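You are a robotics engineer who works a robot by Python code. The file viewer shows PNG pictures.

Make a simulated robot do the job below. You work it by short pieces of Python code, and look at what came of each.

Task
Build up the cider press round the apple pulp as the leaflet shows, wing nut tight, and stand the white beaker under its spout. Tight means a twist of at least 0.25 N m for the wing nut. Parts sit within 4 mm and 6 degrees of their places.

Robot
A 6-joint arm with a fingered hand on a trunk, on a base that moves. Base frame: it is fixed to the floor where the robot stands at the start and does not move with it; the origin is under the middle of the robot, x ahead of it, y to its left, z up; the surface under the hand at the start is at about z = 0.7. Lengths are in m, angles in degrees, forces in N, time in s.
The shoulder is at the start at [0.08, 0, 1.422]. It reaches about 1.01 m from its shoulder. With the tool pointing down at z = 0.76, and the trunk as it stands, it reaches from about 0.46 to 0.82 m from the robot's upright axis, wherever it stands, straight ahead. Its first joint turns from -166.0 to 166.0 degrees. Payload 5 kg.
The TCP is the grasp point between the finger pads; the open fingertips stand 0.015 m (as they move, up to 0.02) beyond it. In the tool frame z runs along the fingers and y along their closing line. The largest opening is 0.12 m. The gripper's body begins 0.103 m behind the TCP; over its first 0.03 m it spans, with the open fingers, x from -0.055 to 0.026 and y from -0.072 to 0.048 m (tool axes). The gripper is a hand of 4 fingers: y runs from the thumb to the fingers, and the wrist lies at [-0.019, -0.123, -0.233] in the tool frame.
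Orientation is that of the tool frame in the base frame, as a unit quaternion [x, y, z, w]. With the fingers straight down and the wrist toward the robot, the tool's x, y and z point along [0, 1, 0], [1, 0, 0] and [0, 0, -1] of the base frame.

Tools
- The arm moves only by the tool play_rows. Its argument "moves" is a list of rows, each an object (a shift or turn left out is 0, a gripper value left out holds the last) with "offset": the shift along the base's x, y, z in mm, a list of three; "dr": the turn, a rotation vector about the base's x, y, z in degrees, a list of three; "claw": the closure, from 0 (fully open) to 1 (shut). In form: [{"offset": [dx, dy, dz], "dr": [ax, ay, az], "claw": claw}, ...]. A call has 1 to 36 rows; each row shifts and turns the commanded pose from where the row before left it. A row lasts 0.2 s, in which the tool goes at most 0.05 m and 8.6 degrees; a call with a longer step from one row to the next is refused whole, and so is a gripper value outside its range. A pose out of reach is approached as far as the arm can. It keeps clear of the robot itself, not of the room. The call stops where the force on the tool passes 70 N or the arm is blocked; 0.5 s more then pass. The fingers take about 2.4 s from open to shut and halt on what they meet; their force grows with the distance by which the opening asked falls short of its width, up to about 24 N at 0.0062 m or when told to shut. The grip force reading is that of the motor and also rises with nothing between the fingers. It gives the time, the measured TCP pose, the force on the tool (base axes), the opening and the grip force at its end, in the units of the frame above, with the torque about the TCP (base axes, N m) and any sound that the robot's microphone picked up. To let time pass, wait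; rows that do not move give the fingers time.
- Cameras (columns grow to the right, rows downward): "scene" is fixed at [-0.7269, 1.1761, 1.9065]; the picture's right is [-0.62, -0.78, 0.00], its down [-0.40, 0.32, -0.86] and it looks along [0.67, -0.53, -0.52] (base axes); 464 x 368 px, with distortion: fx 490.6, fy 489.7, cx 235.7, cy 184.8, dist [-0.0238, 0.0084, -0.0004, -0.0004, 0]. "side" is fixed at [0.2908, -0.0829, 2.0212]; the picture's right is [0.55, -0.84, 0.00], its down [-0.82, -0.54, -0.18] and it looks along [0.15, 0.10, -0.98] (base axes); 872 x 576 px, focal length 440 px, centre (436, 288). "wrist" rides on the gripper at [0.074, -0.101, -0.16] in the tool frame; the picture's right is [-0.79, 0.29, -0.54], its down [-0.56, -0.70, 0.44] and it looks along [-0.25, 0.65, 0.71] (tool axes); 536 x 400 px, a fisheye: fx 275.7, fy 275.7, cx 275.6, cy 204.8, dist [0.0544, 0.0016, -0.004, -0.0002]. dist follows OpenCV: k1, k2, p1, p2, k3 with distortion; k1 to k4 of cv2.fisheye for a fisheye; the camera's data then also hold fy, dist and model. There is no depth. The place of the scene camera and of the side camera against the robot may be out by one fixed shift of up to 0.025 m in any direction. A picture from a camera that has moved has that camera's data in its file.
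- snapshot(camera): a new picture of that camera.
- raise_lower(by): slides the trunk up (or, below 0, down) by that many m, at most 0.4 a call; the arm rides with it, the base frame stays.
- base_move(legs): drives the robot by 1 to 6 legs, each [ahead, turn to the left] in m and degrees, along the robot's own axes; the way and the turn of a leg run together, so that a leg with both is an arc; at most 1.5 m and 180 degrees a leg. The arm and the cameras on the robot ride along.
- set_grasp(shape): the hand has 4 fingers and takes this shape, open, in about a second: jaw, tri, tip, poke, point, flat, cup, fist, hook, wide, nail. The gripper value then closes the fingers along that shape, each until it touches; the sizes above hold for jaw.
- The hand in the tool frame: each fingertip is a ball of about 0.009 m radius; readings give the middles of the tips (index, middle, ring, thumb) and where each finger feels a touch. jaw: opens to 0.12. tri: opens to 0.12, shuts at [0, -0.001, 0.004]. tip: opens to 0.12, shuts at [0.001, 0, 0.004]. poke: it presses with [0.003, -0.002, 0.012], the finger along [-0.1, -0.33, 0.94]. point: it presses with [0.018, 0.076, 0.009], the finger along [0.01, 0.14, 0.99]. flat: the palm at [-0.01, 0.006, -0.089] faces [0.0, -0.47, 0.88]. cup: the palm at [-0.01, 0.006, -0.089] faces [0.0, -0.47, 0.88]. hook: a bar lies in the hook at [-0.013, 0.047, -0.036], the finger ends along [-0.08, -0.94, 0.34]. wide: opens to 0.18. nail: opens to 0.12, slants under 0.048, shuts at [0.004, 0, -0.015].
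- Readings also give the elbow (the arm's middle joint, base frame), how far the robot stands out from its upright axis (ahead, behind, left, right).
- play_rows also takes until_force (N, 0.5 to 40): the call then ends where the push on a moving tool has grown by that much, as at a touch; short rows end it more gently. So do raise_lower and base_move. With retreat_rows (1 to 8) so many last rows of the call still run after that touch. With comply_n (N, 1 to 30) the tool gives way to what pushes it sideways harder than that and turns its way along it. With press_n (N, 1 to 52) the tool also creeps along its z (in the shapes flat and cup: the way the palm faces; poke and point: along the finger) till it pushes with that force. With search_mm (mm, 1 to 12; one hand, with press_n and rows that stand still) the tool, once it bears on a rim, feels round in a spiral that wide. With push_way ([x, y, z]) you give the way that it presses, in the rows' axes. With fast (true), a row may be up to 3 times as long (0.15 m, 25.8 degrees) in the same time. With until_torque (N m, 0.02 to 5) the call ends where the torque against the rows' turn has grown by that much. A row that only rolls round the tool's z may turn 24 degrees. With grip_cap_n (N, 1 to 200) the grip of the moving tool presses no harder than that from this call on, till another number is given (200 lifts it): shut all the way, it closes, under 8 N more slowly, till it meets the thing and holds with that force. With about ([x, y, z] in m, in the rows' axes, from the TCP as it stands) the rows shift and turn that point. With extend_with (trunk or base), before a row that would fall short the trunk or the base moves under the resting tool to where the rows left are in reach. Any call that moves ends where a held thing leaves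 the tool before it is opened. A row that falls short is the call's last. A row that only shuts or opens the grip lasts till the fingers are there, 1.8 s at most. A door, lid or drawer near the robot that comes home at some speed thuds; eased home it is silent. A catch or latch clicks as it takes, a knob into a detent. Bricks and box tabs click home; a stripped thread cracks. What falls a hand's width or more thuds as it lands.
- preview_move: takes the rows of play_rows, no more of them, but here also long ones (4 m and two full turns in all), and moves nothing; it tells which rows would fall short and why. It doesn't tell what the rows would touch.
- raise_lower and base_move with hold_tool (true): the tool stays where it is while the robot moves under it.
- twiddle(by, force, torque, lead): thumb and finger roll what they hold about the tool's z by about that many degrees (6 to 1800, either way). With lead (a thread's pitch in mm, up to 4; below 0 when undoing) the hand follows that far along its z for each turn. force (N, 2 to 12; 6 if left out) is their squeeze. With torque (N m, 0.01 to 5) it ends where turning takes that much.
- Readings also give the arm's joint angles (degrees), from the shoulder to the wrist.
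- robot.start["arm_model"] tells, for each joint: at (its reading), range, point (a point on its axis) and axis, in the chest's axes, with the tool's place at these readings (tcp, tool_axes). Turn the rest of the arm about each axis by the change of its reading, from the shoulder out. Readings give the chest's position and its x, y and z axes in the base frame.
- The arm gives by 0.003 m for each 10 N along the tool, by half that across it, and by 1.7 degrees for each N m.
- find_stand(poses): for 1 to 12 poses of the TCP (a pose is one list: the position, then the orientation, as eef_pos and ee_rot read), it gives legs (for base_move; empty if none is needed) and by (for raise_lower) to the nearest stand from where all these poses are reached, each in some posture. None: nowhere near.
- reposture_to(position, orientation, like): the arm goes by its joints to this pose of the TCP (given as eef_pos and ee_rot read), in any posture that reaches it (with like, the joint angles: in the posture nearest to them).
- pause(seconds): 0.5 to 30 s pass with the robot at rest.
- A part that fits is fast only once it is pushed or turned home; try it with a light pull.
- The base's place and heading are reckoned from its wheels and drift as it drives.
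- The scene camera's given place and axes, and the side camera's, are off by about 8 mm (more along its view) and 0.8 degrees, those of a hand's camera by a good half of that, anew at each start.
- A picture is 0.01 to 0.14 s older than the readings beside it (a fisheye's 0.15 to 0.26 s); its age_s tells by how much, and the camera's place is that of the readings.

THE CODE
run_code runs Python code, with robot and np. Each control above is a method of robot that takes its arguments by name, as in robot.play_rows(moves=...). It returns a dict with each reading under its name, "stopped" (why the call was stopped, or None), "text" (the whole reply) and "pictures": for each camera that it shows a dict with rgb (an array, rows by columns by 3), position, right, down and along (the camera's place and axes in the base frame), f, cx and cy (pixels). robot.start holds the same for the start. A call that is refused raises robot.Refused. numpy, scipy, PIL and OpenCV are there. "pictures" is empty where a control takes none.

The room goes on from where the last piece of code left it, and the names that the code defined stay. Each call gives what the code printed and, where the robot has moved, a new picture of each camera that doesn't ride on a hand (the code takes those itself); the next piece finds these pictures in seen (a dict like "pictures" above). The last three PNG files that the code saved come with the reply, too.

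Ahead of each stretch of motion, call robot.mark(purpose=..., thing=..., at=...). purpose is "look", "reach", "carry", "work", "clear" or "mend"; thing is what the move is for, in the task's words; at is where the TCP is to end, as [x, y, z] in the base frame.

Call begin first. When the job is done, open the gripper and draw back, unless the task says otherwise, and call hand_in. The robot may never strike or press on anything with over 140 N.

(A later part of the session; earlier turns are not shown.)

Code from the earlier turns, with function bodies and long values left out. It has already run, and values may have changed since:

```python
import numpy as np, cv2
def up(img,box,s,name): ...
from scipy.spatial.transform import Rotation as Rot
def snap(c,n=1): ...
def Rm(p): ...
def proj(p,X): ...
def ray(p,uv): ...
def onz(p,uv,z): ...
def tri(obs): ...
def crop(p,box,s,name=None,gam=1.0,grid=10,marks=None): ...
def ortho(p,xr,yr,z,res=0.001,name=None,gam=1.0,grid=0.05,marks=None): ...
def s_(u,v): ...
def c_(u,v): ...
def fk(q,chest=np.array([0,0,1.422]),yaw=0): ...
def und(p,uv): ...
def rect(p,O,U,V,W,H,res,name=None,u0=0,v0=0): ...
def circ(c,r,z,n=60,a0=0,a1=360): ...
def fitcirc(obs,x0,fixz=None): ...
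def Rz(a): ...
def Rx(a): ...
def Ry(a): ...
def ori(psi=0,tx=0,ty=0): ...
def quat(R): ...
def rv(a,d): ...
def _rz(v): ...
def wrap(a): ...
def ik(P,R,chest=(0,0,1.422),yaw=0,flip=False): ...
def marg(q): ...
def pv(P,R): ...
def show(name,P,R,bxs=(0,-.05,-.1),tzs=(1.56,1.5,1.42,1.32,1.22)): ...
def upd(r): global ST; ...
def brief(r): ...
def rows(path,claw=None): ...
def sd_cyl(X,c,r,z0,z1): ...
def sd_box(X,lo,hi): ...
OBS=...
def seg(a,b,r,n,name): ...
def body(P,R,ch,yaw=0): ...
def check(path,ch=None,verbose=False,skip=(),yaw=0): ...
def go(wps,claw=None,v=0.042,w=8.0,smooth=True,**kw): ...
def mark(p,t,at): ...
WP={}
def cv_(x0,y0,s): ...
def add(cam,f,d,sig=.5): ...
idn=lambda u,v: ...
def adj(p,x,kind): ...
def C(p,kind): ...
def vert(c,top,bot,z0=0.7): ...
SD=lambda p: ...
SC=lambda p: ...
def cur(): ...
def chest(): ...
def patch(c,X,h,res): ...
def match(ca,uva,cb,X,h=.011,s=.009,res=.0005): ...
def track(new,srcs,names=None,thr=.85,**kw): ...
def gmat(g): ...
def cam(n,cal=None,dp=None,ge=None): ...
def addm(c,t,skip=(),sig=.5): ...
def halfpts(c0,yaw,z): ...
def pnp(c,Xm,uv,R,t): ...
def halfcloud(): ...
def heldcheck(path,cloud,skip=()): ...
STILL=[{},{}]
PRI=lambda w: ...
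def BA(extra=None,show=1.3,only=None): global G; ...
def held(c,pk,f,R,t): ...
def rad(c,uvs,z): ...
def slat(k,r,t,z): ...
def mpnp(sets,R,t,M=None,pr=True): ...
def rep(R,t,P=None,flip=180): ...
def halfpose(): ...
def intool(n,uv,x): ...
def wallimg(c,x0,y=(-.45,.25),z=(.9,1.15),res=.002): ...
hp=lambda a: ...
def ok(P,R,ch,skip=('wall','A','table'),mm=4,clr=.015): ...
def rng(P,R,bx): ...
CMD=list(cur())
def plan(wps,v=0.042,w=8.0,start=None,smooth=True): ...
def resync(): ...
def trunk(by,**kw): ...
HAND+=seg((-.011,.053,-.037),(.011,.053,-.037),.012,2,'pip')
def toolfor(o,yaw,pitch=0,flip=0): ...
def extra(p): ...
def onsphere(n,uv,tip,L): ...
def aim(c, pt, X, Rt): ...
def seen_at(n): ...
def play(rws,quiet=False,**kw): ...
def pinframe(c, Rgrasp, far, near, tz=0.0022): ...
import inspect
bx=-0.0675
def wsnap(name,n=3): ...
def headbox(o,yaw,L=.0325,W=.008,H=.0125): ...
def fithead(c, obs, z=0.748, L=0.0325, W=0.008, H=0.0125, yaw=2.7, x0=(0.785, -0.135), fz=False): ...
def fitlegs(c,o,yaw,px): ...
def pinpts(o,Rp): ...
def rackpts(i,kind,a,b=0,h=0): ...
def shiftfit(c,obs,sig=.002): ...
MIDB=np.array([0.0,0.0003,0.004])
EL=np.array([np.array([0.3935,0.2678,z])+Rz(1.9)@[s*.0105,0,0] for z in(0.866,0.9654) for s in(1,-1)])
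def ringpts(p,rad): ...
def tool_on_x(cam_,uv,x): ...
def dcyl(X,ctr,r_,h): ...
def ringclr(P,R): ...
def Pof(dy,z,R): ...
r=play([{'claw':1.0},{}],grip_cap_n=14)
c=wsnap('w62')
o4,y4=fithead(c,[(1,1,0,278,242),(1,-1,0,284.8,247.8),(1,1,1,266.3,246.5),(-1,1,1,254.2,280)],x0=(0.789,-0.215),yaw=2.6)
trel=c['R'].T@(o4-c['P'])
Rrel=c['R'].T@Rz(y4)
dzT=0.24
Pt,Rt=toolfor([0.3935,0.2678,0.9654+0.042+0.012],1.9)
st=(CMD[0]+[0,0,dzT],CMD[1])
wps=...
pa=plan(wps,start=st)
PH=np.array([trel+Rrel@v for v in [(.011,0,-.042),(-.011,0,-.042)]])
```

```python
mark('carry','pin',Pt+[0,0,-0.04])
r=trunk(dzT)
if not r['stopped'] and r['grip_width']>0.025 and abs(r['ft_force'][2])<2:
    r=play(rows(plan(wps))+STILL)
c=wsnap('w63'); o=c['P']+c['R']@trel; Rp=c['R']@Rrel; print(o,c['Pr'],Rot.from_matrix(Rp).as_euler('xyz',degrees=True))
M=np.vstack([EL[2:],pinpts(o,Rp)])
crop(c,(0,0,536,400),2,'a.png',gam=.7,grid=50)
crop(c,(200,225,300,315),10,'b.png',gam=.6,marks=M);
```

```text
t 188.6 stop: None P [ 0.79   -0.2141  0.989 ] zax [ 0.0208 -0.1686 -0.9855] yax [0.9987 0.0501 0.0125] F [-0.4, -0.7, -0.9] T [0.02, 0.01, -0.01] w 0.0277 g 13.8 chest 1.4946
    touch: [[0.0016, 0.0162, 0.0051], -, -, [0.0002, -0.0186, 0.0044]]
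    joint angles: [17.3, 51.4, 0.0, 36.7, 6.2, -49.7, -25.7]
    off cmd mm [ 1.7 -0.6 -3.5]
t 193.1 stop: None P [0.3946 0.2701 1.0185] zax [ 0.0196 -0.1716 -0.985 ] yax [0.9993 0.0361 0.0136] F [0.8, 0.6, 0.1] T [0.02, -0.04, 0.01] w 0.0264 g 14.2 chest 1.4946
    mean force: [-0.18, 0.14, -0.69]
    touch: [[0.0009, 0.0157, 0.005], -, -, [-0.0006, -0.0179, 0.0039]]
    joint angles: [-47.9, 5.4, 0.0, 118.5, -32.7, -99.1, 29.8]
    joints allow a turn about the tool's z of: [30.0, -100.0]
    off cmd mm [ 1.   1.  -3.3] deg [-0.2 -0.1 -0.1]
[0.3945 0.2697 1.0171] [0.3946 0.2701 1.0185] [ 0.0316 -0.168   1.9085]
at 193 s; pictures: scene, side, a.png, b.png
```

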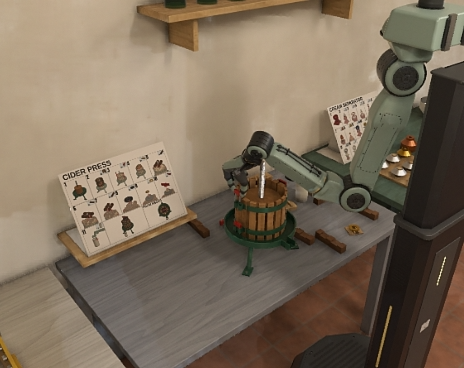

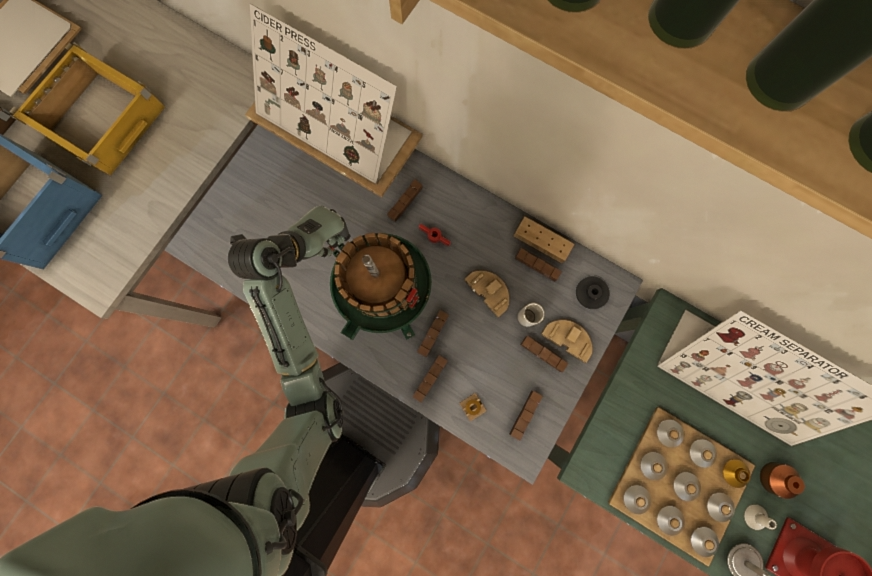

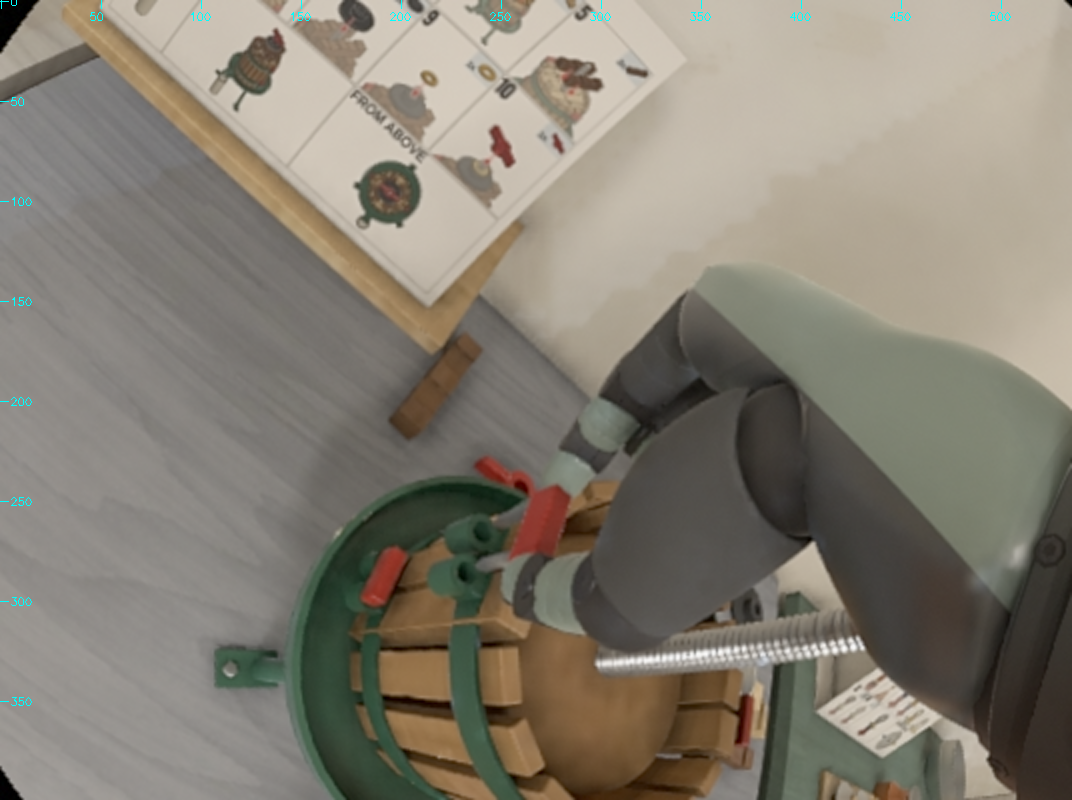

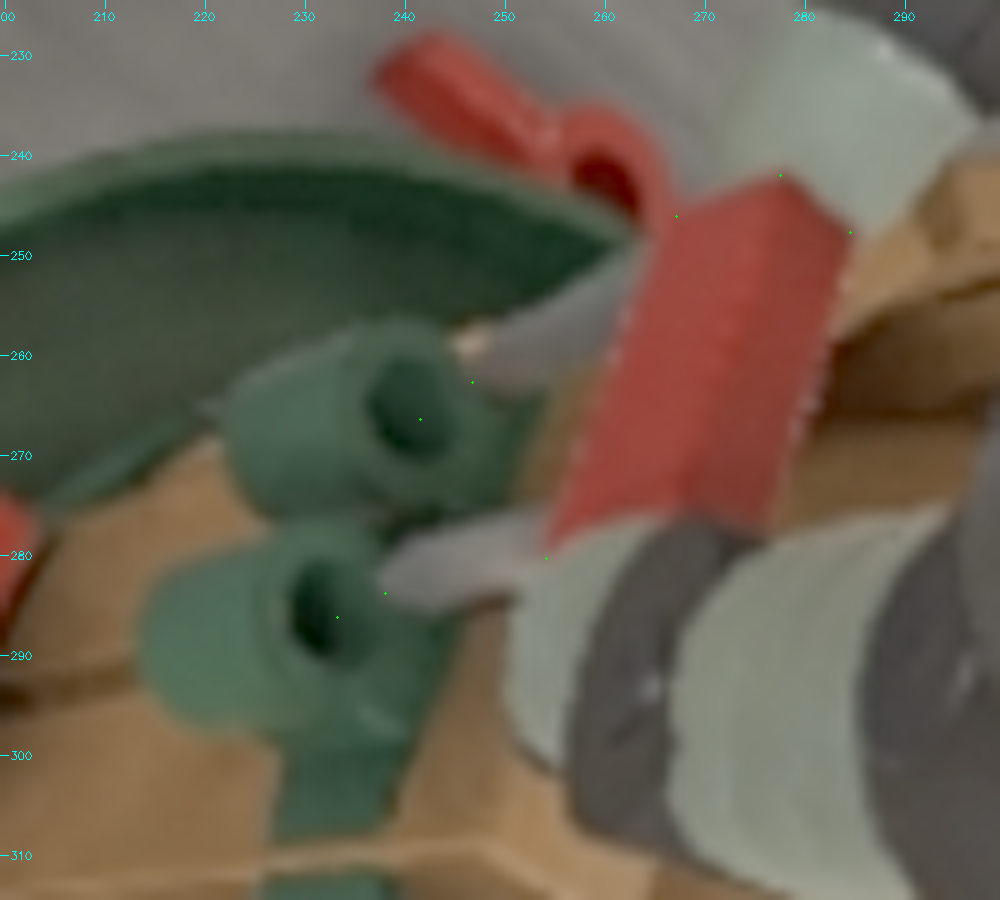

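```python
ey=np.array([onz(c,uv,0.9654)[0] for uv in [(241,265.3),(232.8,285.7)]])
zt=pinpts(o,Rp)[4,2]; tp=np.array([onz(c,uv,zt)[0] for uv in [(246.3,262),(237.7,283)]])
d=(ey-tp).mean(0); print(ey,tp,d)
assert np.abs(d[:2]).max()<.004
mark('work','pin',CMD[0]+[d[0],d[1],-0.039])
r=play([{'offset':[d[0]*1000,d[1]*1000,-4]}]+[{'offset':[0,0,-4.6]}]*8,until_force=6)
r=play(STILL,quiet=True)
c=wsnap('w64'); o=c['P']+c['R']@trel; Rp=c['R']@Rrel; print(o,c['Pr'])
crop(c,(210,210,330,320),8,'b.png',gam=.7,marks=pinpts(o,Rp));
```

```text
[[0.4046 0.2692 0.9654]
 [0.3832 0.268  0.9654]] [[0.4046 0.2707 0.9755]
 [0.383  0.2699 0.9755]] [ 0.0001 -0.0017 -0.0101]
t 195.8 stop: stopped in row 9: the force on the tool changed by as much as was asked; the commanded pose now lies on the row's line, as far along as the tool got P [0.3944 0.2692 0.9803] zax [ 0.0196 -0.1716 -0.985 ] yax [0.9993 0.0361 0.0136] F [-0.4, 1.6, 1.8] T [0.02, 0.0, 0.03] w 0.0254 g 14.0 chest 1.4945
    touch: [[0.001, 0.0155, 0.0045], -, -, [-0.0002, -0.0177, 0.0039]]
    joint angles: [-47.6, 3.0, 0.0, 114.6, -32.2, -93.6, 33.0]
    joints allow a turn about the tool's z of: [40.0, -110.0]
    stopped in row 9: the force on the tool changed by as much as was asked; the commanded pose now lies on the row's line, as far along as the tool got
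    off cmd mm [0. 0. 0.] deg [0. 0. 0.]
[0.3947 0.2683 0.9776] [0.3944 0.2691 0.9803]
at 196 s; pictures: scene, side, b.png
```

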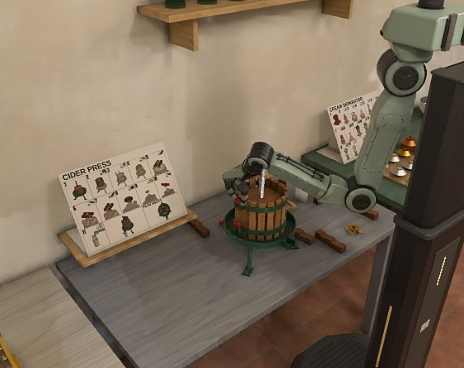

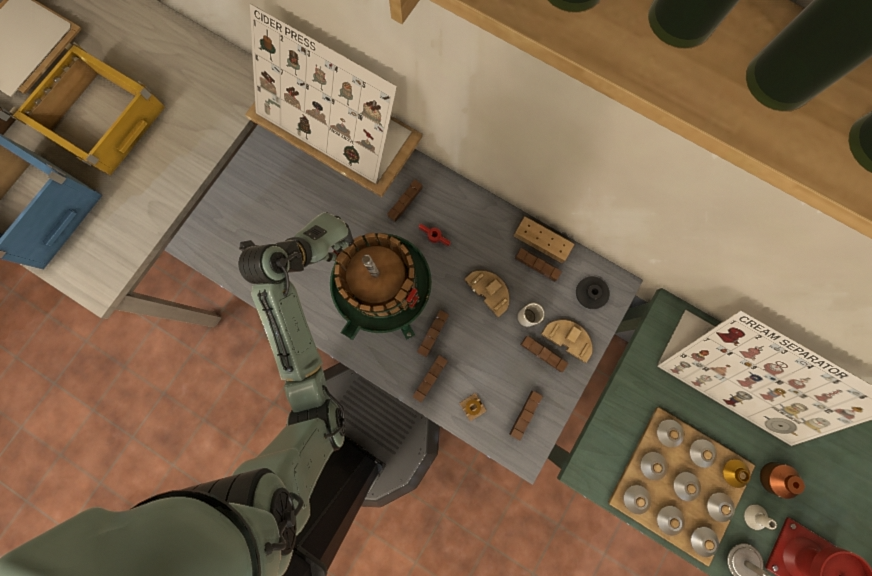

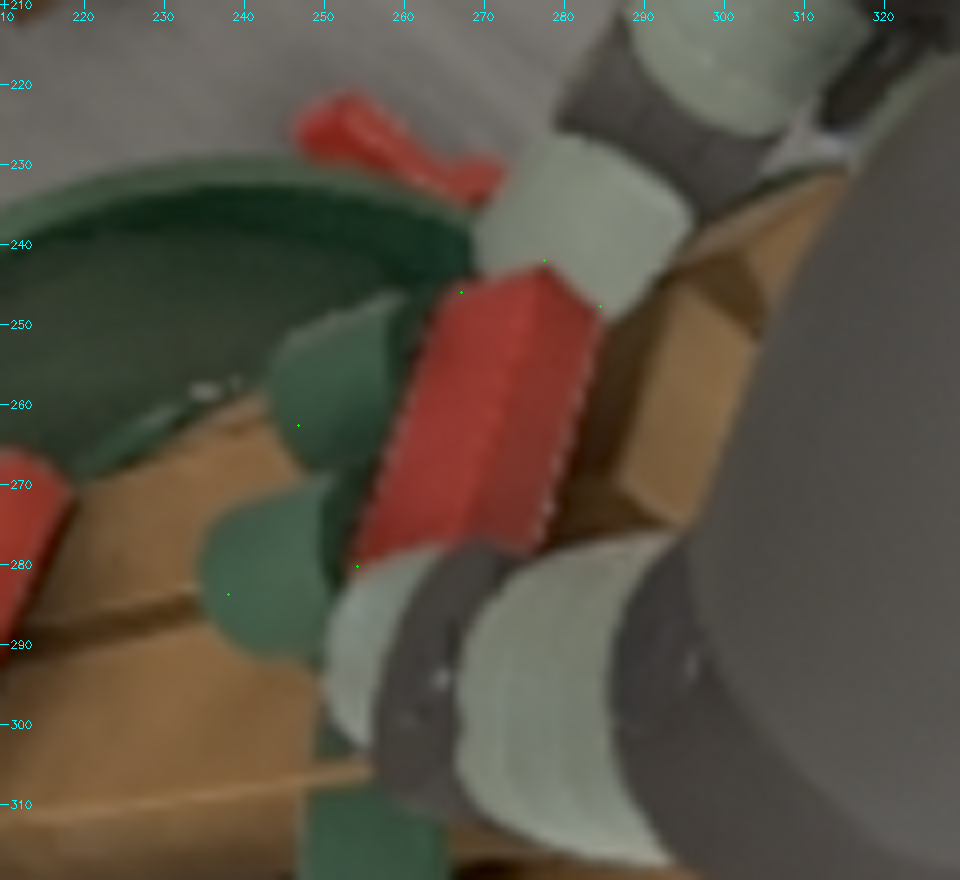

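```python
sd=SD(snap('side',8)); sd10=sd
ortho(sd,(0.45,0.68),(-0.48,0.02),0.718,0.0005,'a.png',gam=.9,grid=0.02)
for k in WP:
    d=seen_at(k)
    for nm_,X in(('b1',[0.56,-0.1,0.72]),('b2',[0.57,-0.37,0.72])):
        u=proj(d,np.array([X]))[0]; dist=np.linalg.norm(X-d['position'])
        if (np.array(X)-d['position'])@d['along']>0 and 20<u[0]<516 and 20<u[1]<380 and dist<0.45 and not (u[0]>280 and u[1]>130 and u[1]<330): print(k,nm_,np.round(u),round(dist,3),np.round(d['position'],2))
```

```text
w2 b1 [182. 334.] 0.411 [ 0.66 -0.1   1.12]
w3 b1 [145. 339.] 0.401 [ 0.61 -0.1   1.12]
w4 b2 [ 20. 281.] 0.347 [ 0.57 -0.25  1.05]
w6 b2 [ 25. 267.] 0.36 [ 0.57 -0.25  1.06]
at 196 s; pictures: a.png
```

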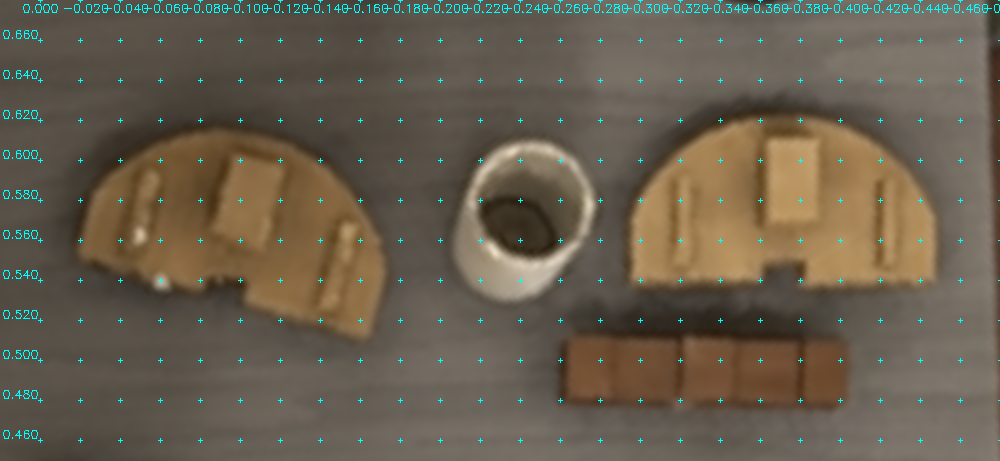

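```python
PCx=np.array([0.3952,0.1596,0])
print('back: b1')
for ty in(-10,0,10,20):
    print(ty,'pick',rng((0.572,-0.102,0.736),ori(75,0,ty),bx),'place',[rng(PCx+[dx,0,z],ori(91.5,0,ty),bx) for dx,z in((0.042,0.987),(0.06,1.025))],np.round(ik(PCx+[.06,0,1.025],ori(91.5,0,ty),(bx,0,1.5))),np.round(ik((0.572,-0.102,0.736),ori(75,0,ty),(bx,0,1.4))))
print('front: b2')
for ty in(-20,-30,-40,-50):
    q_=ik((0.58,-0.371,0.736),ori(-90,0,ty),(bx,0,1.3))
    print(ty,'pick',rng((0.58,-0.371,0.736),ori(-90,0,ty),bx),'b1',rng((0.572,-0.102,0.736),ori(-105,0,ty),bx),'place',[rng(PCx+[dx,0,z],ori(91.5,0,ty),bx) for dx,z in((-0.042,0.987),(-0.06,1.025))],np.round(ik(PCx+[-.06,0,1.025],ori(91.5,0,ty),(bx,0,1.55))),None if q_ is None else np.round(q_))
```

```text
back: b1
-10 pick 1.16-1.46 place ['1.44-1.56', '1.46-1.56'] [  -5.   11.    0.  111.   38. -106.  -74.] [  23.   27.    0.   55.   39.  -81. -107.]
0 pick 1.20-1.42 place ['1.48-1.56', '1.52-1.56'] [  -5.   17.    0.  103.   40. -112.  -69.] [  22.   37.    0.   38.   37.  -82. -105.]
Traceback (most recent call last):
  File "code123", line 4, in <module>
    print(ty,'pick',rng((0.572,-0.102,0.736),ori(75,0,ty),bx),'place',[rng(PCx+[dx,0,z],ori(91.5,0,ty),bx) for dx,z in((0.042,0.987),(0.06,1.025))],np.round(ik(PCx+[.06,0,1.025],ori(91.5,0,ty),(bx,0,1.5))),np.round(ik((0.572,-0.102,0.736),ori(75,0,ty),(bx,0,1.4))))
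                                                                                                                                                                                                              ~~~~~~~~^^^^^^^^^^^^^^^^^^^^^^^^^^^^^^^^^^^^^^^^^^^^^^^^^^
TypeError: loop of ufunc does not support argument 0 of type NoneType which has no callable rint method
at 196 s; pictures: none, as the robot has not moved
```

```python
HAND_OLD=list(HAND)
def chain(pts,rs,name,n=3):
    out=[]
    for (a,ra),(b,rb) in zip(zip(pts[:-1],rs[:-1]),zip(pts[1:],rs[1:])):
        for t in np.linspace(0,1,n+1)[:-1]: out.append((np.array(a)*(1-t)+np.array(b)*t,ra*(1-t)+rb*t,name))
    return out+[(np.array(pts[-1],float),rs[-1],name)]
def tiphand(w=0.03):
    h=w/2
    F=chain([(0.001,.009+h,.0047),(.004,.022+h,-.012),(.007,.040+h*.5,-.037),(.011,.035,-.088)],[.009,.0095,.011,.012],'index')
    F+=chain([(-.011,-.003,-.066),(-.011,-.003,-.043),(-.012,.026,-.029),(-.012,.035,-.085)],[.009,.0095,.0105,.012],'middle')
    F+=chain([(-.033,-.005,-.075),(-.0345,-.007,-.052),(-.036,.022,-.034),(-.036,.032,-.084)],[.009,.0095,.0105,.012],'ring')
    F+=chain([(0,-.009-h,.003),(.001,-.02-h,-.015),(.004,-.04-h*.7,-.05),(.008,-.04,-.11)],[.009,.011,.014,.021],'thumb')
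    return [x for x in HAND_OLD if x[2]!='pip']+F
HAND[:]=tiphand(0.028)
def spclr(P,R):
    X=np.array([P+R@p for p,_,_ in HAND]); rr_=np.array([x[1] for x in HAND]); d=OBS['spindle'](X)-rr_; i=d.argmin(); return round(d[i]*1000,1),HAND[i][2]
fq=lambda q_: None if q_ is None else np.round(q_).astype(int).tolist()
for ty in(0,4,8): print('back',ty,[spclr(PCx+[dx,0,0.987],ori(91.5,0,ty)) for dx in(.04,.045,.05)],rng((0.572,-0.102,0.736),ori(75,0,ty),bx),rng(PCx+[.06,0,1.022],ori(91.5,0,ty),bx))
for ty in(-15,-20,-30,-40):
    print(ty,spclr(PCx+[-.042,0,0.987],ori(91.5,0,ty)),'pick',rng((0.58,-0.371,0.736),ori(-90,0,ty),bx),'b1',rng((0.572,-0.102,0.736),ori(-105,0,ty),bx),'place',[rng(PCx+[dx,0,z],ori(91.5,0,ty),bx) for dx,z in((-0.042,0.987),(-0.06,1.025))],fq(ik(PCx+[-.06,0,1.025],ori(91.5,0,ty),(bx,0,1.55))),fq(ik((0.58,-0.371,0.736),ori(-90,0,ty),(bx,0,1.25))))
```

```text
back 0 [(np.float64(2.3), 'palm'), (np.float64(7.3), 'palm'), (np.float64(12.2), 'palm')] 1.20-1.42 1.52-1.56
back 4 [(np.float64(10.1), 'palm'), (np.float64(15.1), 'palm'), (np.float64(20.0), 'palm')] 1.22-1.40 1.54-1.56
back 8 [(np.float64(17.8), 'palm'), (np.float64(22.8), 'palm'), (np.float64(27.8), 'palm')] 1.22-1.36 1.54-1.56
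-15 (np.float64(1.6), 'ring') pick 1.06-1.32 b1 1.34-1.36 place ['1.42-1.56', '1.46-1.56'] [-7, -11, 0, 126, 36, -95, -79] [22, 45, 0, 47, -39, -90, 62]
-20 (np.float64(6.3), 'ring') pick 1.06-1.28 b1 1.30-1.32 place ['1.40-1.56', '1.44-1.56'] [-8, -14, 0, 128, 35, -90, -83] [22, 51, 0, 36, -41, -89, 63]
-30 (np.float64(14.8), 'ring') pick 1.06-1.16 b1    --     place ['1.40-1.50', '1.46-1.48'] [-9, -20, 0, 130, 34, -78, -90] None
-40 (np.float64(23.5), 'ring') pick    --     b1    --     place ['   --    ', '   --    '] [-10, -26, 0, 131, 35, -65, -99] None
at 196 s; pictures: none, as the robot has not moved
```

```python
Rk=ori(75,0,3); dzT=-0.10
Pa=np.array([0.574,-0.103,0.785])
wps=[(CMD[0]+[0,0.008,0.028],CMD[1],0.018),(np.array([0.475,0.26,1.03]),ori(8,0,-8)),(np.array([0.55,0.12,1.02]),ori(30,0,-4)),(np.array([0.575,-0.04,0.95]),ori(62,0,1)),(Pa-[0,0,dzT],Rk)]
pa=plan(wps); check(pa,verbose=True)
check([(Pa,Rk),(np.array([0.574,-0.103,0.735]),Rk)],chest()+[0,0,dzT],verbose=True)
```

```text
0 [0.3944 0.2692 0.9803] [-48.   3.   0. 114. -32. -94.  33.] m21
1 [0.3944 0.2704 0.9846] [-48.   3.   0. 115. -32. -94.  33.] m21
2 [0.3979 0.2729 0.9968] [-48.   5.   0. 115. -32. -96.  32.] m19
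3 [0.4147 0.2721 1.011 ] [-45.   6.   0. 116. -30. -96.  28.] m19
4 [0.446  0.2638 1.0216] [-40.   9.   0. 115. -26. -94.  22.] m21
5 [0.4774 0.2442 1.0269] [-34.  10.   0. 114. -20. -92.  15.] m23
6 [0.5003 0.2128 1.0266] [-26.  10.   0. 114. -12. -89.   5.] m26
7 [0.5198 0.1764 1.024 ] [-19.  10.   0. 114.  -3. -87.  -5.] m28
8 [0.5378 0.1398 1.0199] [-11.  11.   0. 111.   6. -86. -16.] m29
9 [0.5508 0.1029 1.0107] [ -3.  13.   0. 108.  15. -86. -28.] m29
10 [0.5585 0.0655 0.9962] [  3.  15.   0. 102.  23. -88. -40.] m27
11 [0.5644 0.028  0.9798] [  9.  18.   0.  95.  30. -90. -52.] m25
12 [ 0.5699 -0.0091  0.9627] [ 14.  21.   0.  86.  34. -93. -63.] m22
13 [ 0.5736 -0.0436  0.9417] [ 18.  26.   0.  76.  37. -94. -75.] m21
14 [ 0.5745 -0.0742  0.9147] [ 20.  30.   0.  63.  37. -94. -86.] m21
15 [ 0.5741 -0.0958  0.8924] [ 22.  35.   0.  52.  37. -93. -95.] m22
16 [ 0.574 -0.103  0.885] [ 23.  36.   0.  48.  36. -92. -98.] m23
rows 16 joint margin (np.float64(18.9), 3, array([-45.,   6.,   0., 116., -30., -96.,  28.])) elbow (np.float64(0.12), np.float64(0.044), 0) {'pulp': (0.037, 'thumb', 0), 'basket': (0.005, 'thumb', 0)}
0 [ 0.574 -0.103  0.785] [ 23.  36.   0.  48.  36. -92. -98.] m23
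1 [ 0.574 -0.103  0.735] [  23.   42.    0.   29.   37.  -81. -106.] m27
rows 1 joint margin (np.float64(22.8), 0, array([ 23.,  36.,   0.,  48.,  36., -92., -98.])) elbow (np.float64(0.332), np.float64(-0.105), 0) {'table': (0.021, 'index', 1), 'beaker': (0.04, 'thumb', 1)}
at 196 s; pictures: none, as the robot has not moved
```

```python
mark('clear','pin',wps[0][0])
rw=rows(pa)
r=play([{'offset':[0,0,0.5],'claw':0.68}]+rw[:3])
cq=wsnap('w65',1)
if not r['stopped']:
    mark('reach','half board',[0.574,-0.103,0.736])
    rw2=rw[3:]; rw2[3]['claw']=0.62
    r=play(rw2)
    if not r['stopped']:
        trunk(dzT); play(STILL,quiet=True)
        c=wsnap('w66'); print(c['P'],c['Pr'])
        crop(c,(120,140,360,380),4,'b.png',gam=.8)
crop(cq,(190,200,320,330),6,'a.png',gam=.6);
```

```text
t 199.0 stop: None P [0.4149 0.2719 1.0093] zax [ 0.0189 -0.1631 -0.9864] yax [0.998  0.0626 0.0088] F [0.8, -0.1, 0.3] T [-0.01, -0.03, 0.0] w 0.0378 g 0.0 chest 1.4945
    joint angles: [-45.3, 6.5, 0.0, 115.6, -30.4, -96.1, 28.1]
    joints allow a turn about the tool's z of: [40.0, -100.0]
    off cmd mm [ 0.2 -0.2 -2.2] deg [-0.   0.1  0. ]
t 202.8 stop: None P [ 0.5735 -0.1041  0.8852] zax [-0.048   0.0184 -0.9987] yax [0.2554 0.9668 0.0055] F [-0.2, -1.0, 0.0] T [0.01, 0.0, 0.01] w 0.0435 g 0.1 chest 1.4945
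    joint angles: [22.7, 36.4, 0.0, 47.9, 36.4, -92.4, -97.9]
    joints allow a turn about the tool's z of: [210.0, -20.0]
    off cmd mm [-0.5 -1.1 -0.3] deg [ 0.3 -0.2  0.2]
t 204.6 stop: None P [ 0.573  -0.1025  0.7864] zax [-0.048   0.0184 -0.9987] yax [0.2554 0.9668 0.0055] F [-0.1, 0.3, 0.3] T [0.03, 0.03, -0.01] w 0.0435 g 0.1 chest 1.3939
    joint angles: [22.7, 36.3, 0.0, 48.1, 36.4, -92.6, -97.8]
    off cmd mm [-1.   0.5  0.9]
[ 0.5739 -0.1033  0.7868] [ 0.5731 -0.1025  0.7861]
at 205 s; pictures: scene, side, b.png, a.png
```

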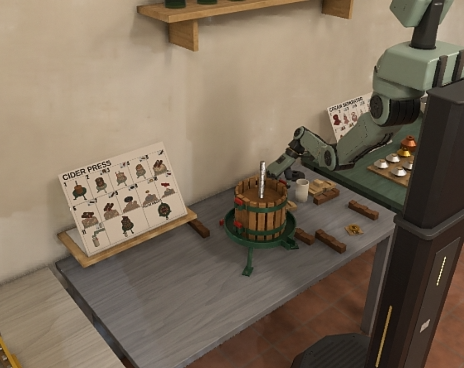

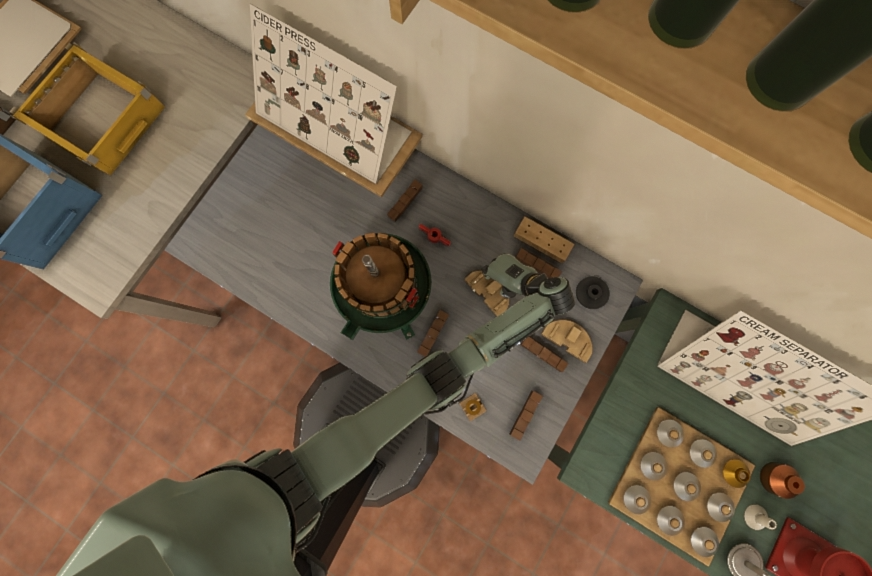

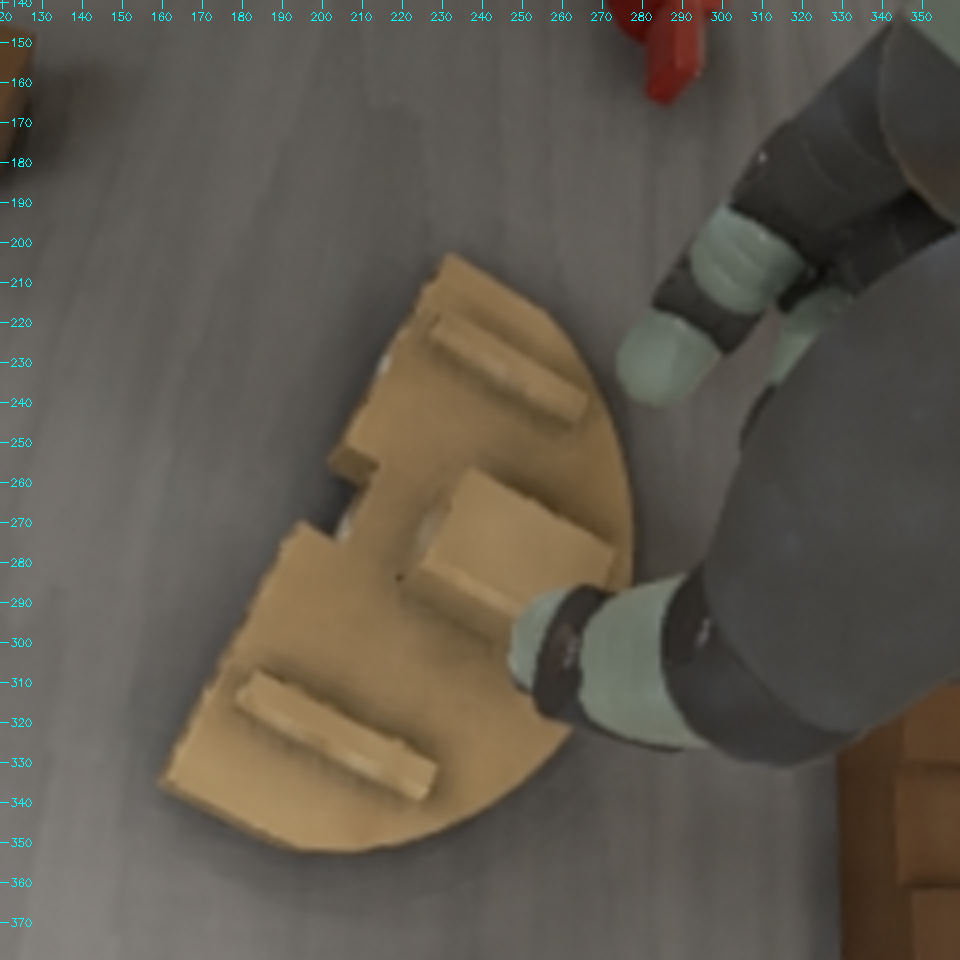

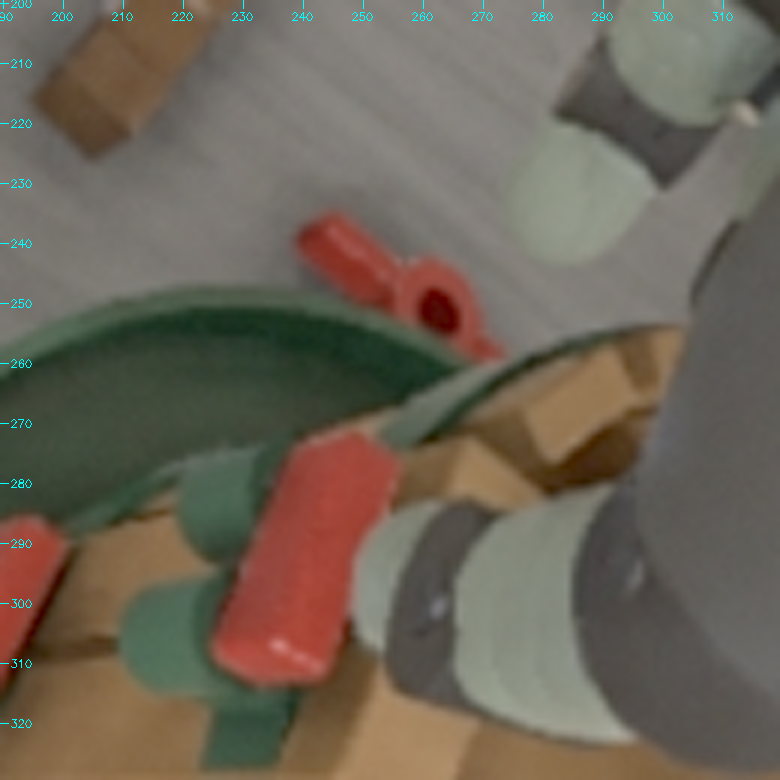

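```python
a=ortho(c,(0.495,0.625),(-0.185,0.0),0.718,0.0002,'a.png',gam=.9,grid=0.01)
crop(c,(150,190,290,360),6,'b.png',gam=.9);
```

```text
at 205 s; pictures: a.png, b.png
```

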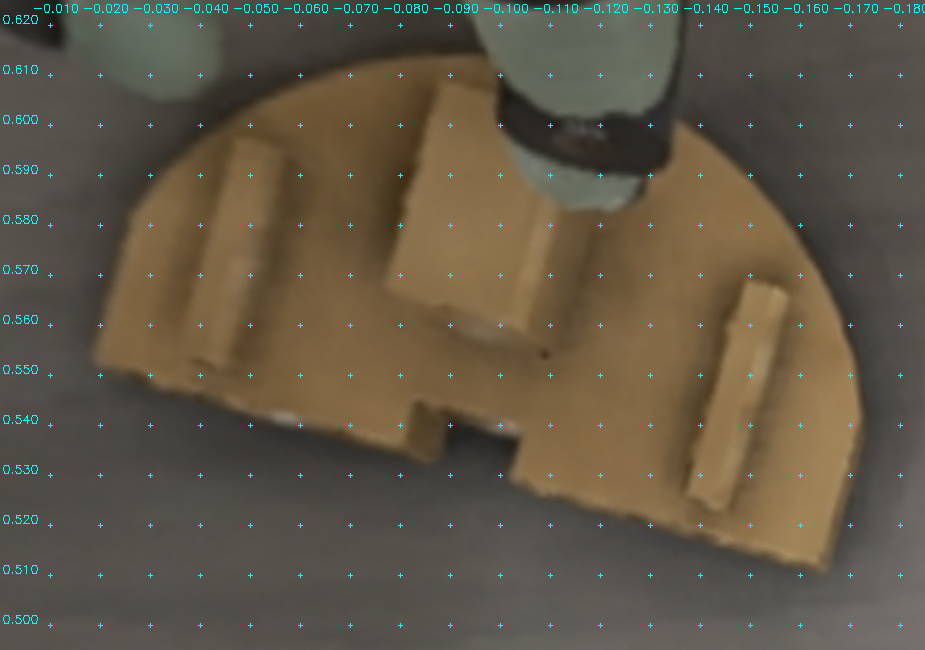

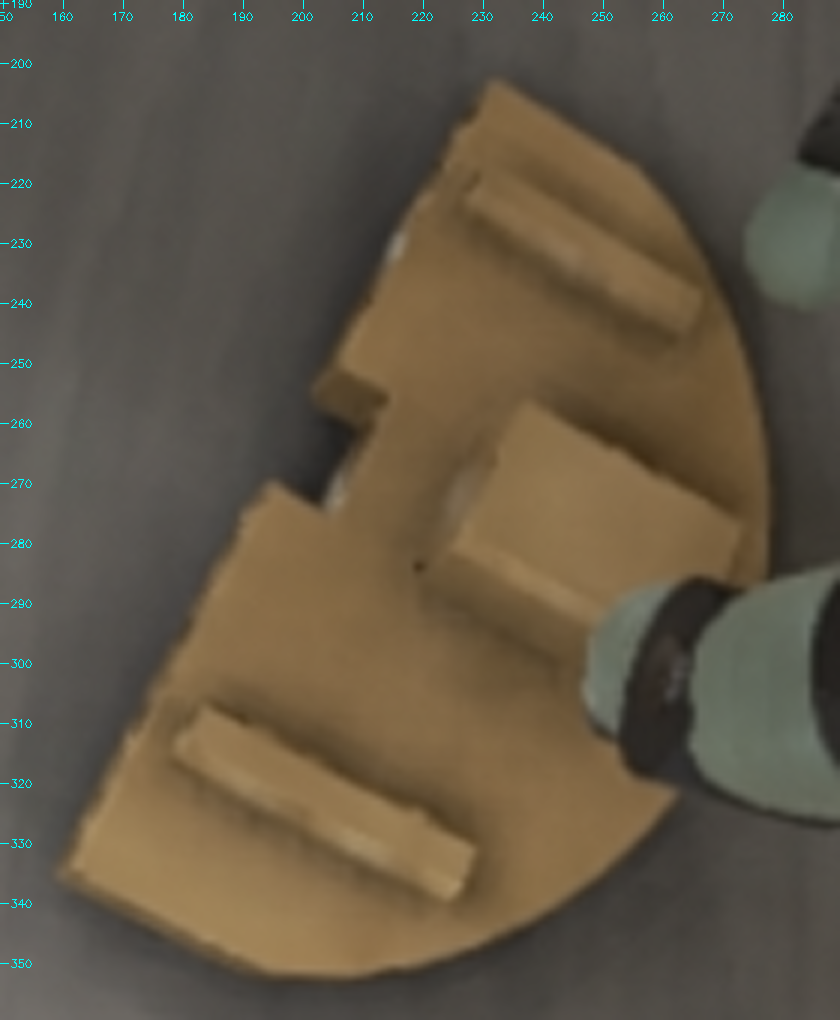

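```python
Z=0.718
Lc,Rc_=onz(c,(232,202.3),Z)[0],onz(c,(161.7,333.8),Z)[0]
ey_=(Lc-Rc_)/np.linalg.norm(Lc-Rc_); yawb=np.degrees(np.arctan2(-ey_[0],ey_[1])); ob=(Lc+Rc_)/2; print(ob,yawb,np.linalg.norm(Lc-Rc_))
loc=lambda X:np.round(Rz(-yawb)@(X-ob),4)
for n_,uv in dict(nL=(206.3,251),niL=(214.5,256),niR=(205,275.5),nR=(195,269.7),fL=(256,217),fR=(194,351),hb=(219.5,284),arc1=(277.7,270),arc2=(270,245),arc3=(240,342.8),arc4=(262,322.5)).items(): 
    l=loc(onz(c,uv,Z)[0]); print(n_,l,round(np.hypot(l[0]+.001,l[1]),4))
for z in(.736,.738,.741):
    print(z,[loc(onz(c,uv,z)[0]) for uv in((237.5,256),(273.3,277),(225,280.3))])
for z in(.724,.728): print('rib',z,[loc(onz(c,uv,z)[0]) for uv in((183.3,306.8),(229,330.8),(178.5,313.8),(225,338),(230,218),(266.7,238.3))])
print('bottom',loc(onz(c,(201.8,255),.700)[0]))
```

```text
[ 0.5327 -0.0906  0.718 ] -15.478097938466014 0.15045552668631595
nL [0.001  0.0104 0.    ] 0.0106
niL [0.01   0.0103 0.    ] 0.0151
niR [ 0.0104 -0.0116  0.    ] 0.0163
nR [-0.     -0.0116  0.    ] 0.0116
fL [0.0307 0.0759 0.    ] 0.0823
fR [ 0.0297 -0.0758  0.    ] 0.0818
hb [ 0.0257 -0.0118  0.    ] 0.0292
arc1 [0.0749 0.0322 0.    ] 0.0824
arc2 [0.0572 0.0541 0.    ] 0.0795
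arc3 [ 0.0642 -0.0523  0.    ] 0.0836
arc4 [ 0.0775 -0.0259  0.    ] 0.0827
0.736 [array([0.0262, 0.0131, 0.018 ]), array([0.0657, 0.0128, 0.018 ]), array([ 0.0251, -0.0135,  0.018 ])]
0.738 [array([0.0258, 0.0121, 0.02  ]), array([0.0649, 0.0117, 0.02  ]), array([ 0.0247, -0.0143,  0.02  ])]
0.741 [array([0.0251, 0.0104, 0.023 ]), array([0.0637, 0.0101, 0.023 ]), array([ 0.0241, -0.0156,  0.023 ])]
rib 0.724 [array([ 0.0051, -0.048 ,  0.006 ]), array([ 0.0489, -0.0482,  0.006 ]), array([ 0.0042, -0.0551,  0.006 ]), array([ 0.0481, -0.0554,  0.006 ]), array([0.0055, 0.0525, 0.006 ]), array([0.0492, 0.0551, 0.006 ])]
rib 0.728 [array([ 0.0047, -0.0489,  0.01  ]), array([ 0.0477, -0.0492,  0.01  ]), array([ 0.0038, -0.056 ,  0.01  ]), array([ 0.0469, -0.0563,  0.01  ]), array([0.005 , 0.0497, 0.01  ]), array([0.048 , 0.0523, 0.01  ])]
bottom [ 0.0006  0.0128 -0.018 ]
at 205 s; pictures: none, as the robot has not moved
```

```python
BM=dict(L=(0,.0753,0),R=(0,-.0753,0),nL=(0,.011,0),nR=(0,-.011,0),niL=(.0102,.011,0),niR=(.0102,-.011,0),fL=(.0302,.0755,0),fR=(.0302,-.0755,0),hNL=(.0255,.013,.018),hNR=(.0255,-.013,.018),hFL=(.0655,.013,.018),hFR=(.0655,-.013,.018))
BM={k:np.array(v) for k,v in BM.items()}
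Rk=ori(yawb+90,0,3)
Xg=ob+Rz(yawb)@[0.042,0,0.0135]
Pc,Rc=aim(c,MIDB,Xg,Rk); print(Xg,Pc)
r=play(rows(plan([(Pc+[0,0,0.012],Rc)],v=0.02,smooth=False))+[{'offset':[0,0,-6]},{'offset':[0,0,-4]},{'offset':[0,0,-2]}],until_force=3)
r=play(STILL,quiet=True)
c=wsnap('w67'); print(c['P'],c['Pr'],r.get('touch'))
crop(c,(170,160,330,360),5,'b.png',gam=.9,marks=[ob+Rz(yawb)@v for v in BM.values()]);
```

```text
[ 0.5731 -0.1019  0.7315] [ 0.5734 -0.1019  0.7342]
t 207.7 stop: None P [ 0.5745 -0.1025  0.7346] zax [-0.0507  0.0129 -0.9986] yax [ 0.2631  0.9648 -0.0009] F [-0.7, 0.6, 0.1] T [-0.02, -0.01, 0.01] w 0.0435 g 0.2 chest 1.3939
    joint angles: [22.5, 41.1, 0.0, 29.9, 36.6, -81.6, -105.2]
    joints allow a turn about the tool's z of: [190.0, 0.0]
    off cmd mm [ 1.1 -0.6  0.4] deg [ 0.1 -0.2  0.3]
[ 0.5723 -0.1013  0.735 ] [ 0.5742 -0.1025  0.7344] None
at 208 s; pictures: scene, side, b.png
```

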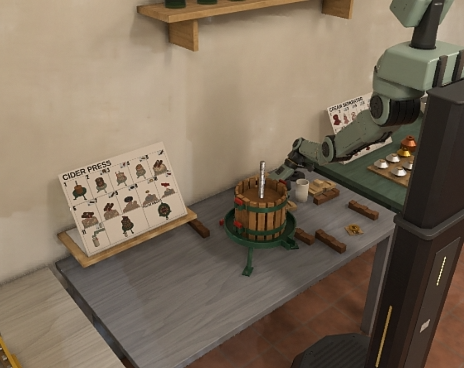

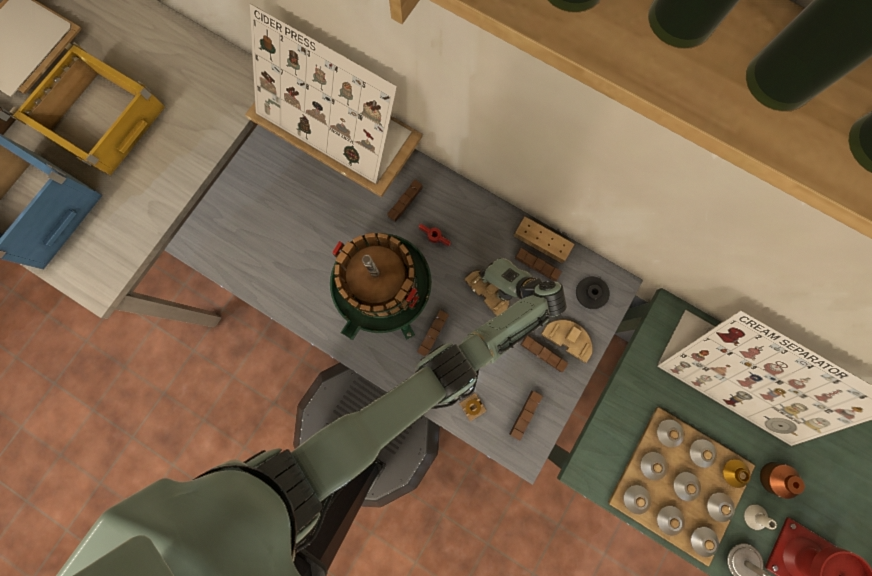

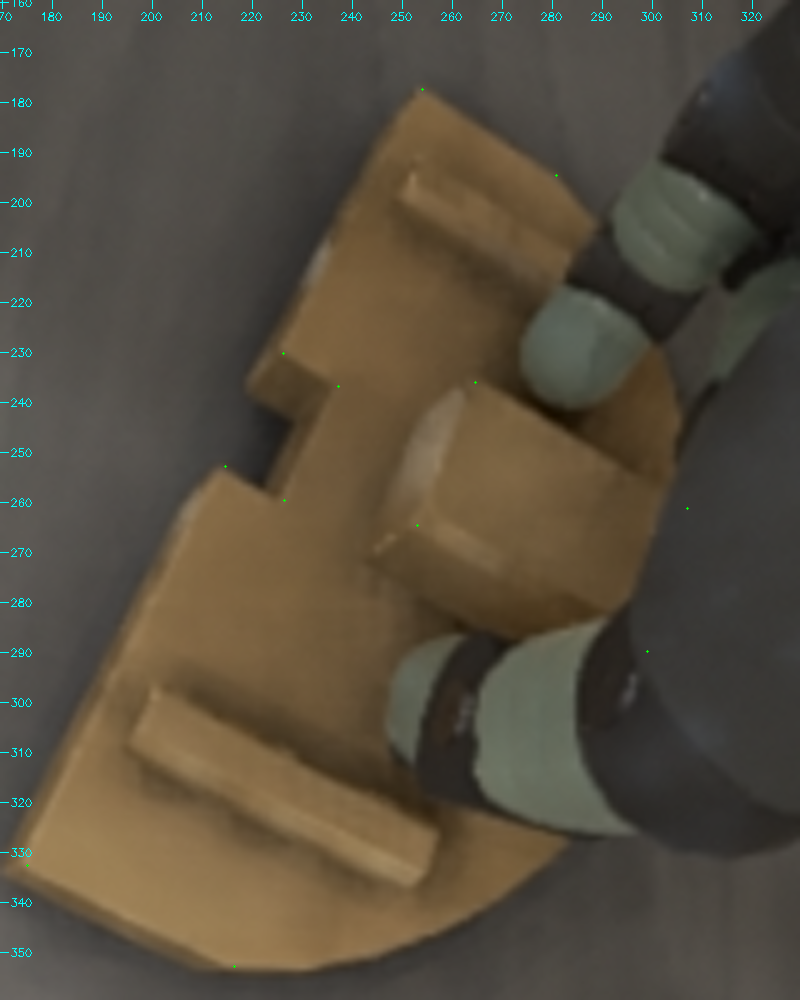

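```python
r=play([{'claw':1.0},{}],grip_cap_n=200)
print(r['fingertips'])
c=wsnap('w68'); print(c['P'],c['Pr'])
crop(c,(165,160,325,360),5,'b.png',gam=.9,marks=[ob+Rz(yawb)@v for v in BM.values()]); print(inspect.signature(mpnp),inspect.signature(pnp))
```

```text
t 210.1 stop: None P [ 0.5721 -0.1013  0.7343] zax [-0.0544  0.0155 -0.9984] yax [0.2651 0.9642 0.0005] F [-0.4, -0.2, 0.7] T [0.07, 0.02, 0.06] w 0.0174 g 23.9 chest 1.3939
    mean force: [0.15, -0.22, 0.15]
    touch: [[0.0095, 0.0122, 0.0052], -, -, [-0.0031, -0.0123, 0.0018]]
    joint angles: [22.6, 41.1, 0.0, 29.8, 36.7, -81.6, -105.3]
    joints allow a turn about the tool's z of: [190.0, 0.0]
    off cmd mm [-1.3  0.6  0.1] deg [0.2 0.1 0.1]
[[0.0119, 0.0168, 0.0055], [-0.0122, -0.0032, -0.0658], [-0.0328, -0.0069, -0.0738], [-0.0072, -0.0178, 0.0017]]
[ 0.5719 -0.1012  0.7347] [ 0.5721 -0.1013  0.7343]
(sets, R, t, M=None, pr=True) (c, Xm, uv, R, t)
at 210 s; pictures: scene, side, b.png
```

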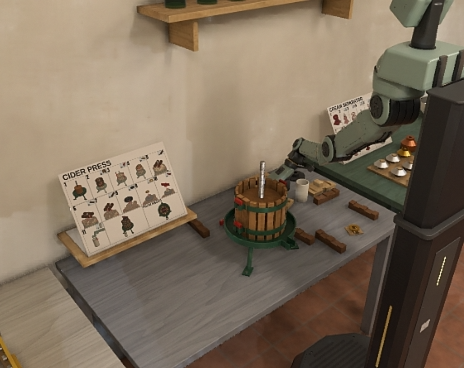

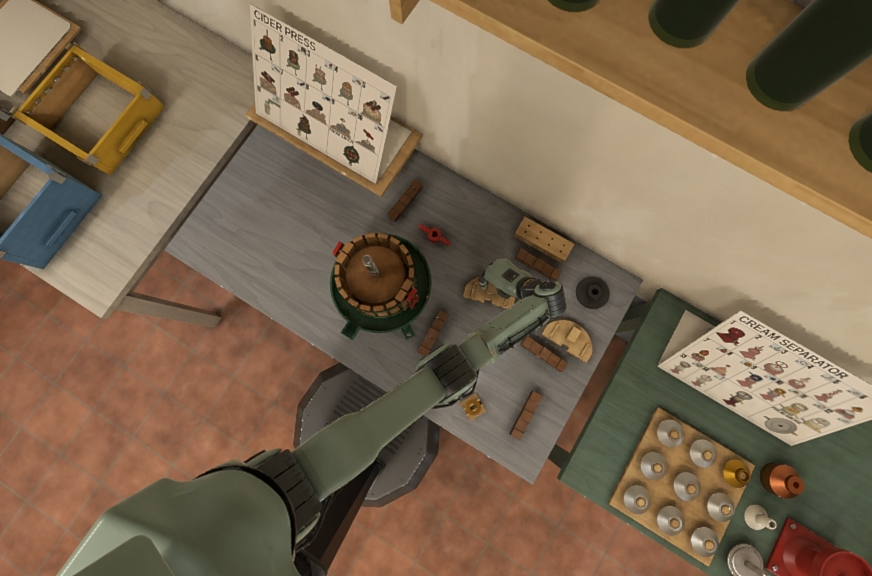

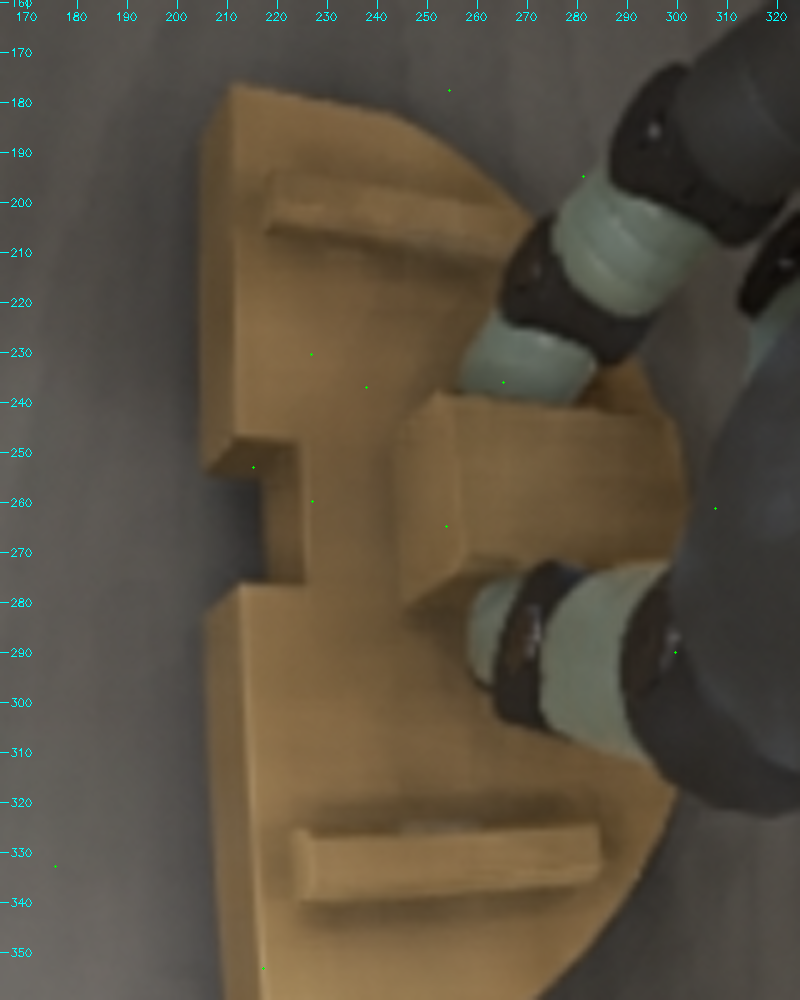

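```python
mark('mend','half board',CMD[0])
r=play([{'claw':1.0},{},{}],grip_cap_n=13)
print(r['fingertips'])
c=wsnap('w69'); print(c['P'],c['Pr'])
crop(c,(165,160,325,360),5,'b.png',gam=.9,marks=[ob+Rz(yawb)@v for v in BM.values()]);
```

```text
t 211.2 stop: None P [ 0.5723 -0.1014  0.7343] zax [-0.0527  0.0132 -0.9985] yax [ 0.2631  0.9648 -0.0011] F [0.6, -0.2, 0.3] T [0.03, -0.01, -0.02] w 0.0191 g 13.2 chest 1.3939
    mean force: [-0.06, -0.43, 0.12]
    touch: [[0.0022, 0.0139, 0.0054], -, -, [0.0042, -0.0139, 0.0038]]
    joint angles: [22.5, 41.1, 0.0, 29.9, 36.7, -81.5, -105.2]
    joints allow a turn about the tool's z of: [190.0, 0.0]
    off cmd mm [-1.1  0.5  0.1] deg [ 0.1 -0.   0.3]
[[0.0015, 0.0196, 0.0046], [-0.0098, -0.0033, -0.0702], [-0.0331, -0.005, -0.079], [0.0053, -0.0207, 0.0034]]
[ 0.5722 -0.1012  0.7346] [ 0.5723 -0.1014  0.7343]
at 211 s; pictures: scene, side, b.png
```

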